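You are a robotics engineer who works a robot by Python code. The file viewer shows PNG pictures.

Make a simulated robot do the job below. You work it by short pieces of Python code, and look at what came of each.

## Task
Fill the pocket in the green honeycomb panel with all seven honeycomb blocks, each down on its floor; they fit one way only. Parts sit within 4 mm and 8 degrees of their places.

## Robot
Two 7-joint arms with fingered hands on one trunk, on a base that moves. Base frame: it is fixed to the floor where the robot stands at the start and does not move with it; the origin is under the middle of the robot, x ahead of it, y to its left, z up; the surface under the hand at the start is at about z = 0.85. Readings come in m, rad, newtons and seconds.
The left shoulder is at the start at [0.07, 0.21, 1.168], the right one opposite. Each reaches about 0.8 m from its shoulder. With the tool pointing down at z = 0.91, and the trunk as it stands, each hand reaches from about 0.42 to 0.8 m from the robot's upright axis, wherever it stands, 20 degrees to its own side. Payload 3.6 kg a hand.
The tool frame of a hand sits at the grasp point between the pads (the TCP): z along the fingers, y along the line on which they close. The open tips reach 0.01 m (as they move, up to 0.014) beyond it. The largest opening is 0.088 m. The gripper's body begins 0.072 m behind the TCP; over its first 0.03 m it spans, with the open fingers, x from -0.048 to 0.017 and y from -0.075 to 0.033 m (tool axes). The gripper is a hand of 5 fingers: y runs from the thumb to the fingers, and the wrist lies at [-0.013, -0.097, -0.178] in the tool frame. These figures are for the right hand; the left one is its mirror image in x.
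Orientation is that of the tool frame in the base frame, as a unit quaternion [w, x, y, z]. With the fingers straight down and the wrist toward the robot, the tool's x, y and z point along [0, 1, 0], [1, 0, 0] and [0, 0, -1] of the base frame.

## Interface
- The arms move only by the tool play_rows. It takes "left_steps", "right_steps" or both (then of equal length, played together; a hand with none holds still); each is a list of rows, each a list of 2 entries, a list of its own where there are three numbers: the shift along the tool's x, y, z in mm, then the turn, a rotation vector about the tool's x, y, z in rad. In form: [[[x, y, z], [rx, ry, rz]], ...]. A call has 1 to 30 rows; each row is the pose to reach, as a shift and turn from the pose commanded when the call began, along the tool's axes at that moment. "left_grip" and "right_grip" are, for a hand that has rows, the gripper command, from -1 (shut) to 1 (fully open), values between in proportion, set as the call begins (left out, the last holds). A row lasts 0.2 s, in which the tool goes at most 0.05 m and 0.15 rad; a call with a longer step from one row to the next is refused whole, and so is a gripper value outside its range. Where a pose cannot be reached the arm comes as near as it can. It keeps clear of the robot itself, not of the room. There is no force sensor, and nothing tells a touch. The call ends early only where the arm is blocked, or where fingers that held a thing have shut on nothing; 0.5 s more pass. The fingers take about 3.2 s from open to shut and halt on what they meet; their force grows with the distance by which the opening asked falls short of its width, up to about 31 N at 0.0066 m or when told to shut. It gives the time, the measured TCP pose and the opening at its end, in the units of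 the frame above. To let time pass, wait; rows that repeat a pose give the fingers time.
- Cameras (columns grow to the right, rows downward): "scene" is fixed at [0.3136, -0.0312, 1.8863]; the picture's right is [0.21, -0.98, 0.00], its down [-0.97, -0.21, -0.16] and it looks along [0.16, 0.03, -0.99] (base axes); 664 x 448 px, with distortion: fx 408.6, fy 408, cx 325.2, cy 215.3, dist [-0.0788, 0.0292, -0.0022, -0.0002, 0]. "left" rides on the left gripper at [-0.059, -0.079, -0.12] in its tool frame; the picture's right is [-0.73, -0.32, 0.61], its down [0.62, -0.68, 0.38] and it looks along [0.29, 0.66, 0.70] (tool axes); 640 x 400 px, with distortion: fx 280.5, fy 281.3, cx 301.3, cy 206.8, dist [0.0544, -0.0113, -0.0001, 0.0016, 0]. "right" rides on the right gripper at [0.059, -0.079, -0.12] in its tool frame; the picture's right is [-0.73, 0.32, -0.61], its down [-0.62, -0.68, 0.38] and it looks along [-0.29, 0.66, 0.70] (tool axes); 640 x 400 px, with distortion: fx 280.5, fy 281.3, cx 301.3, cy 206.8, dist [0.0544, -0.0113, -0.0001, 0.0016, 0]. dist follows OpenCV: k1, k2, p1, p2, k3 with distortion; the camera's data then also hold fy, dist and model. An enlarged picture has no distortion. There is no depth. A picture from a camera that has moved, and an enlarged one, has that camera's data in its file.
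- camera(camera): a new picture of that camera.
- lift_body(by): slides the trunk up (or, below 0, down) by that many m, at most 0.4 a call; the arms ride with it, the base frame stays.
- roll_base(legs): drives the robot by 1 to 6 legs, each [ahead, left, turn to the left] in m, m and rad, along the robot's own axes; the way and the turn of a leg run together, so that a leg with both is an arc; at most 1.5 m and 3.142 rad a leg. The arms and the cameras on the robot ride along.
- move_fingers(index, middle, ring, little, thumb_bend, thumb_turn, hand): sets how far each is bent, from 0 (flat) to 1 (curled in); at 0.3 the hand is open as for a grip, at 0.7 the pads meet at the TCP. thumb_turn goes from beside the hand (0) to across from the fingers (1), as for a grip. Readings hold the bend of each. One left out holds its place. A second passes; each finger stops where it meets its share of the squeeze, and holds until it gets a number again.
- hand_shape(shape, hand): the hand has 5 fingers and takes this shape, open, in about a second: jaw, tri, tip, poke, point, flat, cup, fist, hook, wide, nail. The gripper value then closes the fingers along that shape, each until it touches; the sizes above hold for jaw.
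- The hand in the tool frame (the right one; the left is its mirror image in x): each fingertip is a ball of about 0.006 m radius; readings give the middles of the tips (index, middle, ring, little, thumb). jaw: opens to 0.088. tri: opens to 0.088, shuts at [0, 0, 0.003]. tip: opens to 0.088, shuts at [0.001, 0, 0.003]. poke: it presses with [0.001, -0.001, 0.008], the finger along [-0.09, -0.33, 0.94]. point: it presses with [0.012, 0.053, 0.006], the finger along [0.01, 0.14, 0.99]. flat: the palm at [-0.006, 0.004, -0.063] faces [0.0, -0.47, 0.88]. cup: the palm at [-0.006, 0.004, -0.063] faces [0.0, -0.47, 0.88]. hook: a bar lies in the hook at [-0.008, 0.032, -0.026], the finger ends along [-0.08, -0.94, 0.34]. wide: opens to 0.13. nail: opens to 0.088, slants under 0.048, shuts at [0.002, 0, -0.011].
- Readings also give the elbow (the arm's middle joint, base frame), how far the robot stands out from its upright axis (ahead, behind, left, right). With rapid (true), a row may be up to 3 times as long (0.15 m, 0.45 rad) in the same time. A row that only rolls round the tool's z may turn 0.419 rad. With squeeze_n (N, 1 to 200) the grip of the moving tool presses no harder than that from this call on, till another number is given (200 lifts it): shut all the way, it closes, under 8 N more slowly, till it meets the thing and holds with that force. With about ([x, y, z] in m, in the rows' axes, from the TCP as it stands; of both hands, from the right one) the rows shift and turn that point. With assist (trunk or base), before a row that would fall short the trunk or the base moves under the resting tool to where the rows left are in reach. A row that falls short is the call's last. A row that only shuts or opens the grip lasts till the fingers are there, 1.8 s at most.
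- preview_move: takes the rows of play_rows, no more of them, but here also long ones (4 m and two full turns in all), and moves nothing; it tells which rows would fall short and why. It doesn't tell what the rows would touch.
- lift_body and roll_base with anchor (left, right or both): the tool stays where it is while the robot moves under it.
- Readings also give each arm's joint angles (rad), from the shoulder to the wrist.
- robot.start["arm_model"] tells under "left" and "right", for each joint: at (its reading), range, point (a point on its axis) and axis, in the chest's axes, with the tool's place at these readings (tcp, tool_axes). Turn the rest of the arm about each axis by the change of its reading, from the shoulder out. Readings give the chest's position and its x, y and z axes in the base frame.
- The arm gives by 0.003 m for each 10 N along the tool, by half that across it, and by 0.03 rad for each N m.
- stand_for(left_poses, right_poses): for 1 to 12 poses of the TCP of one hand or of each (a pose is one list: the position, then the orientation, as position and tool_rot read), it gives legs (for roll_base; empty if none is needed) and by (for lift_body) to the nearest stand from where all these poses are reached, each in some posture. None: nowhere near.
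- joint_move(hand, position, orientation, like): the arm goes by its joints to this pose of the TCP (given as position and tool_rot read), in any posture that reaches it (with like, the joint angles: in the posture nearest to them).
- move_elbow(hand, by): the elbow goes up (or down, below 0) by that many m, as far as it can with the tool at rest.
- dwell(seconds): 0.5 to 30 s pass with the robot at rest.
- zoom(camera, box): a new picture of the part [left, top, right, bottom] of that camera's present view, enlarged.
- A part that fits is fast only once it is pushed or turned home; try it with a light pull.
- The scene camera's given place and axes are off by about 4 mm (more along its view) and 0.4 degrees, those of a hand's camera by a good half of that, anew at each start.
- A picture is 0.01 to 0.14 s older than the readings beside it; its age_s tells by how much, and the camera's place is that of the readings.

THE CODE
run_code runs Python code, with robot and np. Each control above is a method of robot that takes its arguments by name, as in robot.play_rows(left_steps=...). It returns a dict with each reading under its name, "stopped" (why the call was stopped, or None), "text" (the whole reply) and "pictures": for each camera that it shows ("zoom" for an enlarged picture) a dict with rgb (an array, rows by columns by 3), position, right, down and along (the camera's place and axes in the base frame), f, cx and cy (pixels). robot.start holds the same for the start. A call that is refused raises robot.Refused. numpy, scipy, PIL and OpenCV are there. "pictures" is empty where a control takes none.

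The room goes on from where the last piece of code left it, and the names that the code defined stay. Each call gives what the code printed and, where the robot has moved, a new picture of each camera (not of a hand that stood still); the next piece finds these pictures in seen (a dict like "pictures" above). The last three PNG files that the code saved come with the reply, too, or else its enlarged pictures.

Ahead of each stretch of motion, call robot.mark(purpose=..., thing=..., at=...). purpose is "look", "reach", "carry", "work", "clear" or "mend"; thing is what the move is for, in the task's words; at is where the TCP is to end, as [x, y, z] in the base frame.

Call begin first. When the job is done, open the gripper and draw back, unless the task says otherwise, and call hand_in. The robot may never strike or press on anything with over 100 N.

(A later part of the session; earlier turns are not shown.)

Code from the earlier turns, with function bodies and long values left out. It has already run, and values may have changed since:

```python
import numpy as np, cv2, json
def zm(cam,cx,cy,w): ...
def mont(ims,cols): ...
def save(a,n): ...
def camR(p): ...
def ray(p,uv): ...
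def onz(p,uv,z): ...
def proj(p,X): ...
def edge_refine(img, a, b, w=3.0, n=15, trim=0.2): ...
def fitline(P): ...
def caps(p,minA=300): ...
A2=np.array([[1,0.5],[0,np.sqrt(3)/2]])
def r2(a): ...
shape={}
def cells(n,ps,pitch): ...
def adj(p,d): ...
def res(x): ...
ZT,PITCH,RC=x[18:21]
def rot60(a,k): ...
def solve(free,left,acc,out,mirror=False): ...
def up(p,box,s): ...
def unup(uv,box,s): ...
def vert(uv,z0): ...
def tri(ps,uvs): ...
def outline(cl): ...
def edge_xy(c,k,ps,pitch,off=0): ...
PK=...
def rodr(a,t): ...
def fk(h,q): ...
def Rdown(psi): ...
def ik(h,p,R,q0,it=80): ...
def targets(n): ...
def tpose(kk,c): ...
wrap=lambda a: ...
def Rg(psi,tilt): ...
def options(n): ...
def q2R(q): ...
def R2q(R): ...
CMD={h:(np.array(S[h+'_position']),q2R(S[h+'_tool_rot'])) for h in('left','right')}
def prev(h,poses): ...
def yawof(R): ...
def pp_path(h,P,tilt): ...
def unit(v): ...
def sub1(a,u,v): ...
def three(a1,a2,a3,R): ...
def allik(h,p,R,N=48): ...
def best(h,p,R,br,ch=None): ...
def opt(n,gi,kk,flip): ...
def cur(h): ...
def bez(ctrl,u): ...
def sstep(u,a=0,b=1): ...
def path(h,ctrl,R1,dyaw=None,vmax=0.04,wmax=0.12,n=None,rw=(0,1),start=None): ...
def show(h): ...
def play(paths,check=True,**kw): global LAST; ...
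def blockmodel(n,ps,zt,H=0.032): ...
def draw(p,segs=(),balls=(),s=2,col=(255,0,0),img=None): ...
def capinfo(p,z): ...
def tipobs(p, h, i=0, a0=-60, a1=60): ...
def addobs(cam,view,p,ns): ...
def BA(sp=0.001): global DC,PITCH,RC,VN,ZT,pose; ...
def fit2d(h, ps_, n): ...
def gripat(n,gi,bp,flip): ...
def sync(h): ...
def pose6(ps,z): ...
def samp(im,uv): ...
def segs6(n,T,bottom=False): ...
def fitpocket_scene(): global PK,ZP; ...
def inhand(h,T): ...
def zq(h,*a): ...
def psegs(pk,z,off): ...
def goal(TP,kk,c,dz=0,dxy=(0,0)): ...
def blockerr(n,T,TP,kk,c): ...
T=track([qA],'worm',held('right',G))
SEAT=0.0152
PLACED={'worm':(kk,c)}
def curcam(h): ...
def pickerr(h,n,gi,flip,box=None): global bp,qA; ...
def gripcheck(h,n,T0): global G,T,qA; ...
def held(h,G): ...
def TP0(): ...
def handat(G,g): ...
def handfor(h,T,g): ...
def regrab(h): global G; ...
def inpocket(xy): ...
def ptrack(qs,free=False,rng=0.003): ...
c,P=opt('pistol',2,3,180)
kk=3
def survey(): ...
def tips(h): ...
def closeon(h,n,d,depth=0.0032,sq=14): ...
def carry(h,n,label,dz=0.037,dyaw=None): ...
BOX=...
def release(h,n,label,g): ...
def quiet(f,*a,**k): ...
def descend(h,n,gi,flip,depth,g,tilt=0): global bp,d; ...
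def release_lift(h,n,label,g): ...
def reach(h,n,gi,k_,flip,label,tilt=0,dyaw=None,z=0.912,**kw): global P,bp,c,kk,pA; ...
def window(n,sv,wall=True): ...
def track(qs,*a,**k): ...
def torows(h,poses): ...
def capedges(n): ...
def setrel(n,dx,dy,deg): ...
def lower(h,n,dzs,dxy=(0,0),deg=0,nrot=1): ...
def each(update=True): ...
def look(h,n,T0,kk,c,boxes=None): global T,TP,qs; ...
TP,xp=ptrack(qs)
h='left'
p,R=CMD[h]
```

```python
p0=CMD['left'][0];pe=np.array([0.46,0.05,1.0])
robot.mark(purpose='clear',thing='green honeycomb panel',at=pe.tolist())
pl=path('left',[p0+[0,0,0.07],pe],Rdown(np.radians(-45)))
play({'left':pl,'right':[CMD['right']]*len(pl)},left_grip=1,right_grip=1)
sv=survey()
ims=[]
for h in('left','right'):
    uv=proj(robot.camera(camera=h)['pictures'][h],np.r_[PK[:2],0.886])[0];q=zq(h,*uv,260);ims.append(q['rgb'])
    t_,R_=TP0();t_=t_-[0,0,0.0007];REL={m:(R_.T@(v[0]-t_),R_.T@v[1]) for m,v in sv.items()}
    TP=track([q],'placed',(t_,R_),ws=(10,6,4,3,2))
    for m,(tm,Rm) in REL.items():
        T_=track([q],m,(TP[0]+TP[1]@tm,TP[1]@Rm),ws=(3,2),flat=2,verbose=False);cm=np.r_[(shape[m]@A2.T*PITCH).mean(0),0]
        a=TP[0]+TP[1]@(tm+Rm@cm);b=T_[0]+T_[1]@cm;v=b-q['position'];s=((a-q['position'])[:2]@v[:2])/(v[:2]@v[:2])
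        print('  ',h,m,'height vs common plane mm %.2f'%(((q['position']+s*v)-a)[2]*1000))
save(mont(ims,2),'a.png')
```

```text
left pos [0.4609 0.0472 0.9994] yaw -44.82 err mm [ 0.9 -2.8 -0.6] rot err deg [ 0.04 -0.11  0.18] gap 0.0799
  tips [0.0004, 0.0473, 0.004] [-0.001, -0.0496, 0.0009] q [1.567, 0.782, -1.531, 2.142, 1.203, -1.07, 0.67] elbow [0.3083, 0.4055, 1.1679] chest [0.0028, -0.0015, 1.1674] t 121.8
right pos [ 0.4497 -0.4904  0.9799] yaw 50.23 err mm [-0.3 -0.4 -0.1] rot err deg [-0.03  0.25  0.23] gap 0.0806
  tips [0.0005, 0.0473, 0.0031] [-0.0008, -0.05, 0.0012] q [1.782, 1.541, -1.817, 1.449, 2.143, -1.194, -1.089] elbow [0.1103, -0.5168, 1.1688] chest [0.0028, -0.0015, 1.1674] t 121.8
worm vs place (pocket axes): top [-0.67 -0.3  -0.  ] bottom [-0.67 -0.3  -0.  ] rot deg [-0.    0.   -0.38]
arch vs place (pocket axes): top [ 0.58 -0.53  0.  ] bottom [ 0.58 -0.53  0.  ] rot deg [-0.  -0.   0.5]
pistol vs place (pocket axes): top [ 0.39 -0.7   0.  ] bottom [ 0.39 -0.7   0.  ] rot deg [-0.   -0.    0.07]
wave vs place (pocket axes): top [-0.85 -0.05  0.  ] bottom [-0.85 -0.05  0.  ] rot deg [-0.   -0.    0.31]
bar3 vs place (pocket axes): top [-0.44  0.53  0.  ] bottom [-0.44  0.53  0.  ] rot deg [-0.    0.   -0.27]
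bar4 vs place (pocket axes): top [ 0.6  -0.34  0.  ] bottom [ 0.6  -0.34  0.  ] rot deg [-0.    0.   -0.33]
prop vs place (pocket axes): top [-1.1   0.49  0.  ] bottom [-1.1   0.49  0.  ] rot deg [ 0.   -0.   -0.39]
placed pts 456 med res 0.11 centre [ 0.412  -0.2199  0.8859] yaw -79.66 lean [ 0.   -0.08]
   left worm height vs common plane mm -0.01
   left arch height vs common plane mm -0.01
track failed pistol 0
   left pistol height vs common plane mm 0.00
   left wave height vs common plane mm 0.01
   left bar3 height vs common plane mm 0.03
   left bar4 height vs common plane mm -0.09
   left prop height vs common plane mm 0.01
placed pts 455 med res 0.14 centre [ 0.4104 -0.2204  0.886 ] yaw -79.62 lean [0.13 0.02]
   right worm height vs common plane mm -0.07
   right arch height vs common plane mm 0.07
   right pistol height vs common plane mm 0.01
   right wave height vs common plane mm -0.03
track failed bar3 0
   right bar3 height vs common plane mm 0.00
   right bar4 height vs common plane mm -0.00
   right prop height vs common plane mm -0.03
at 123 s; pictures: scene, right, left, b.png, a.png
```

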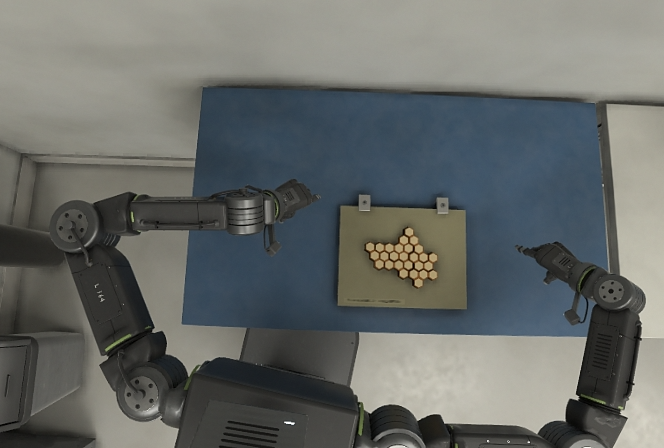

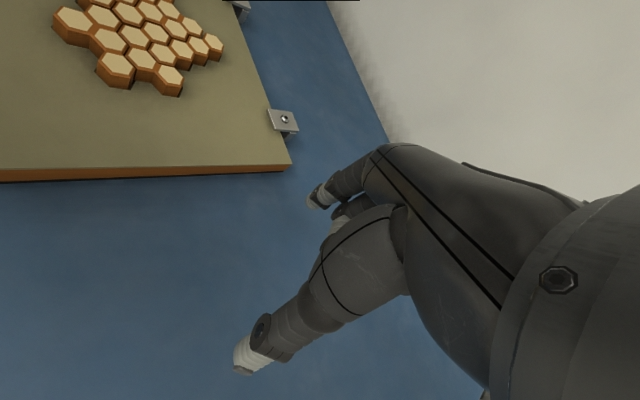

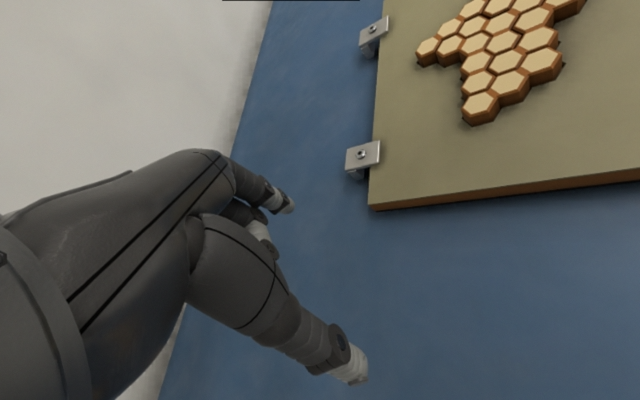

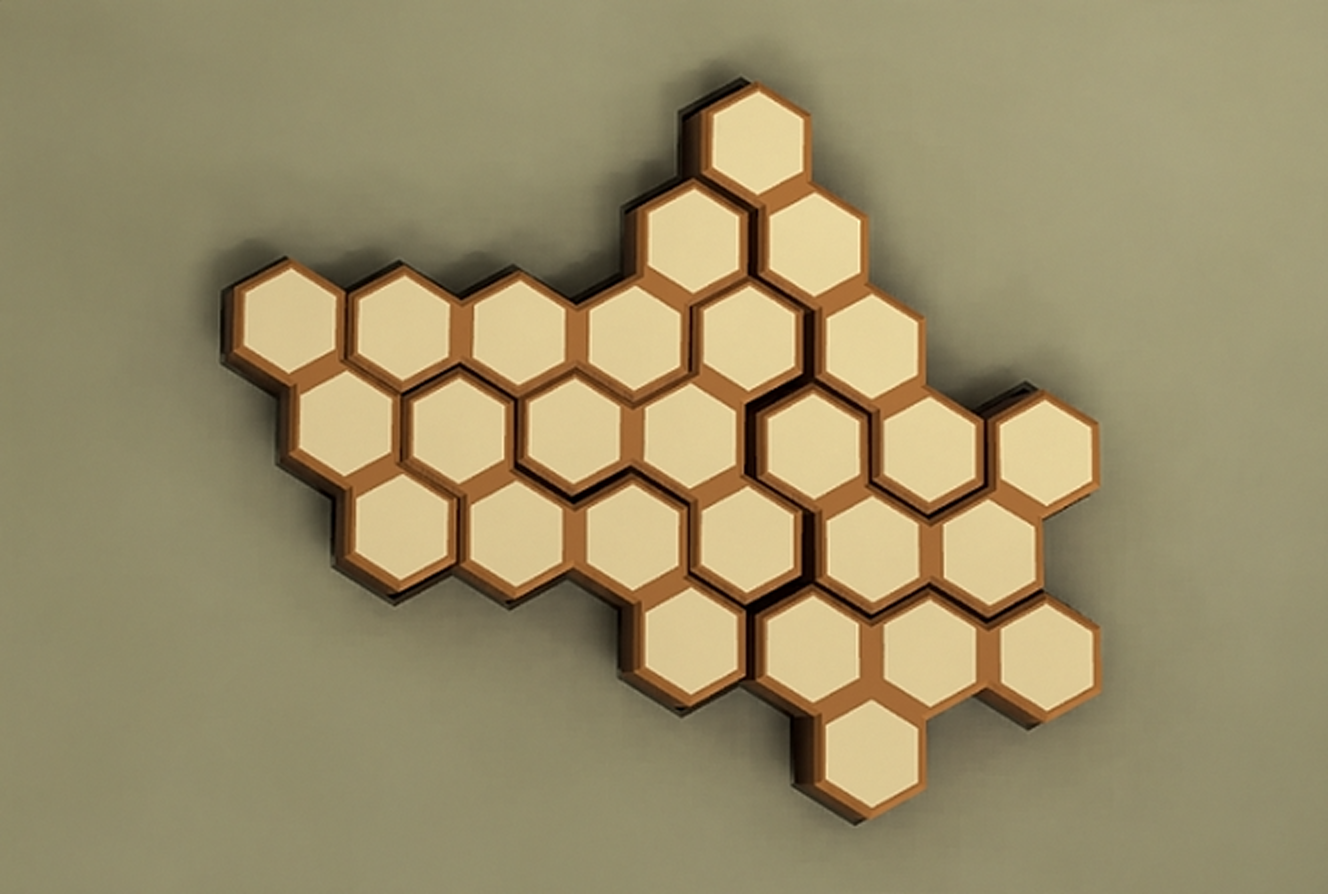

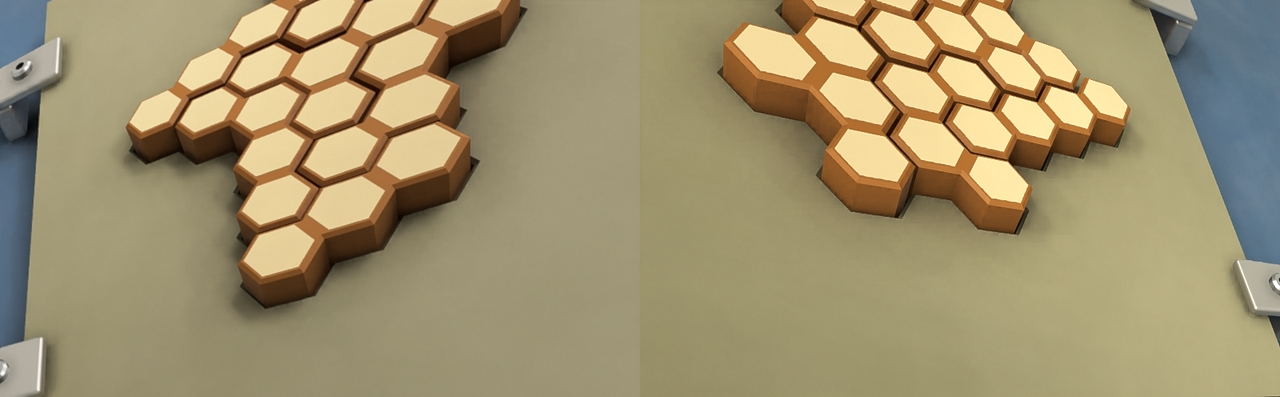

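Request:
hand_in()

```text
Handed in.
```

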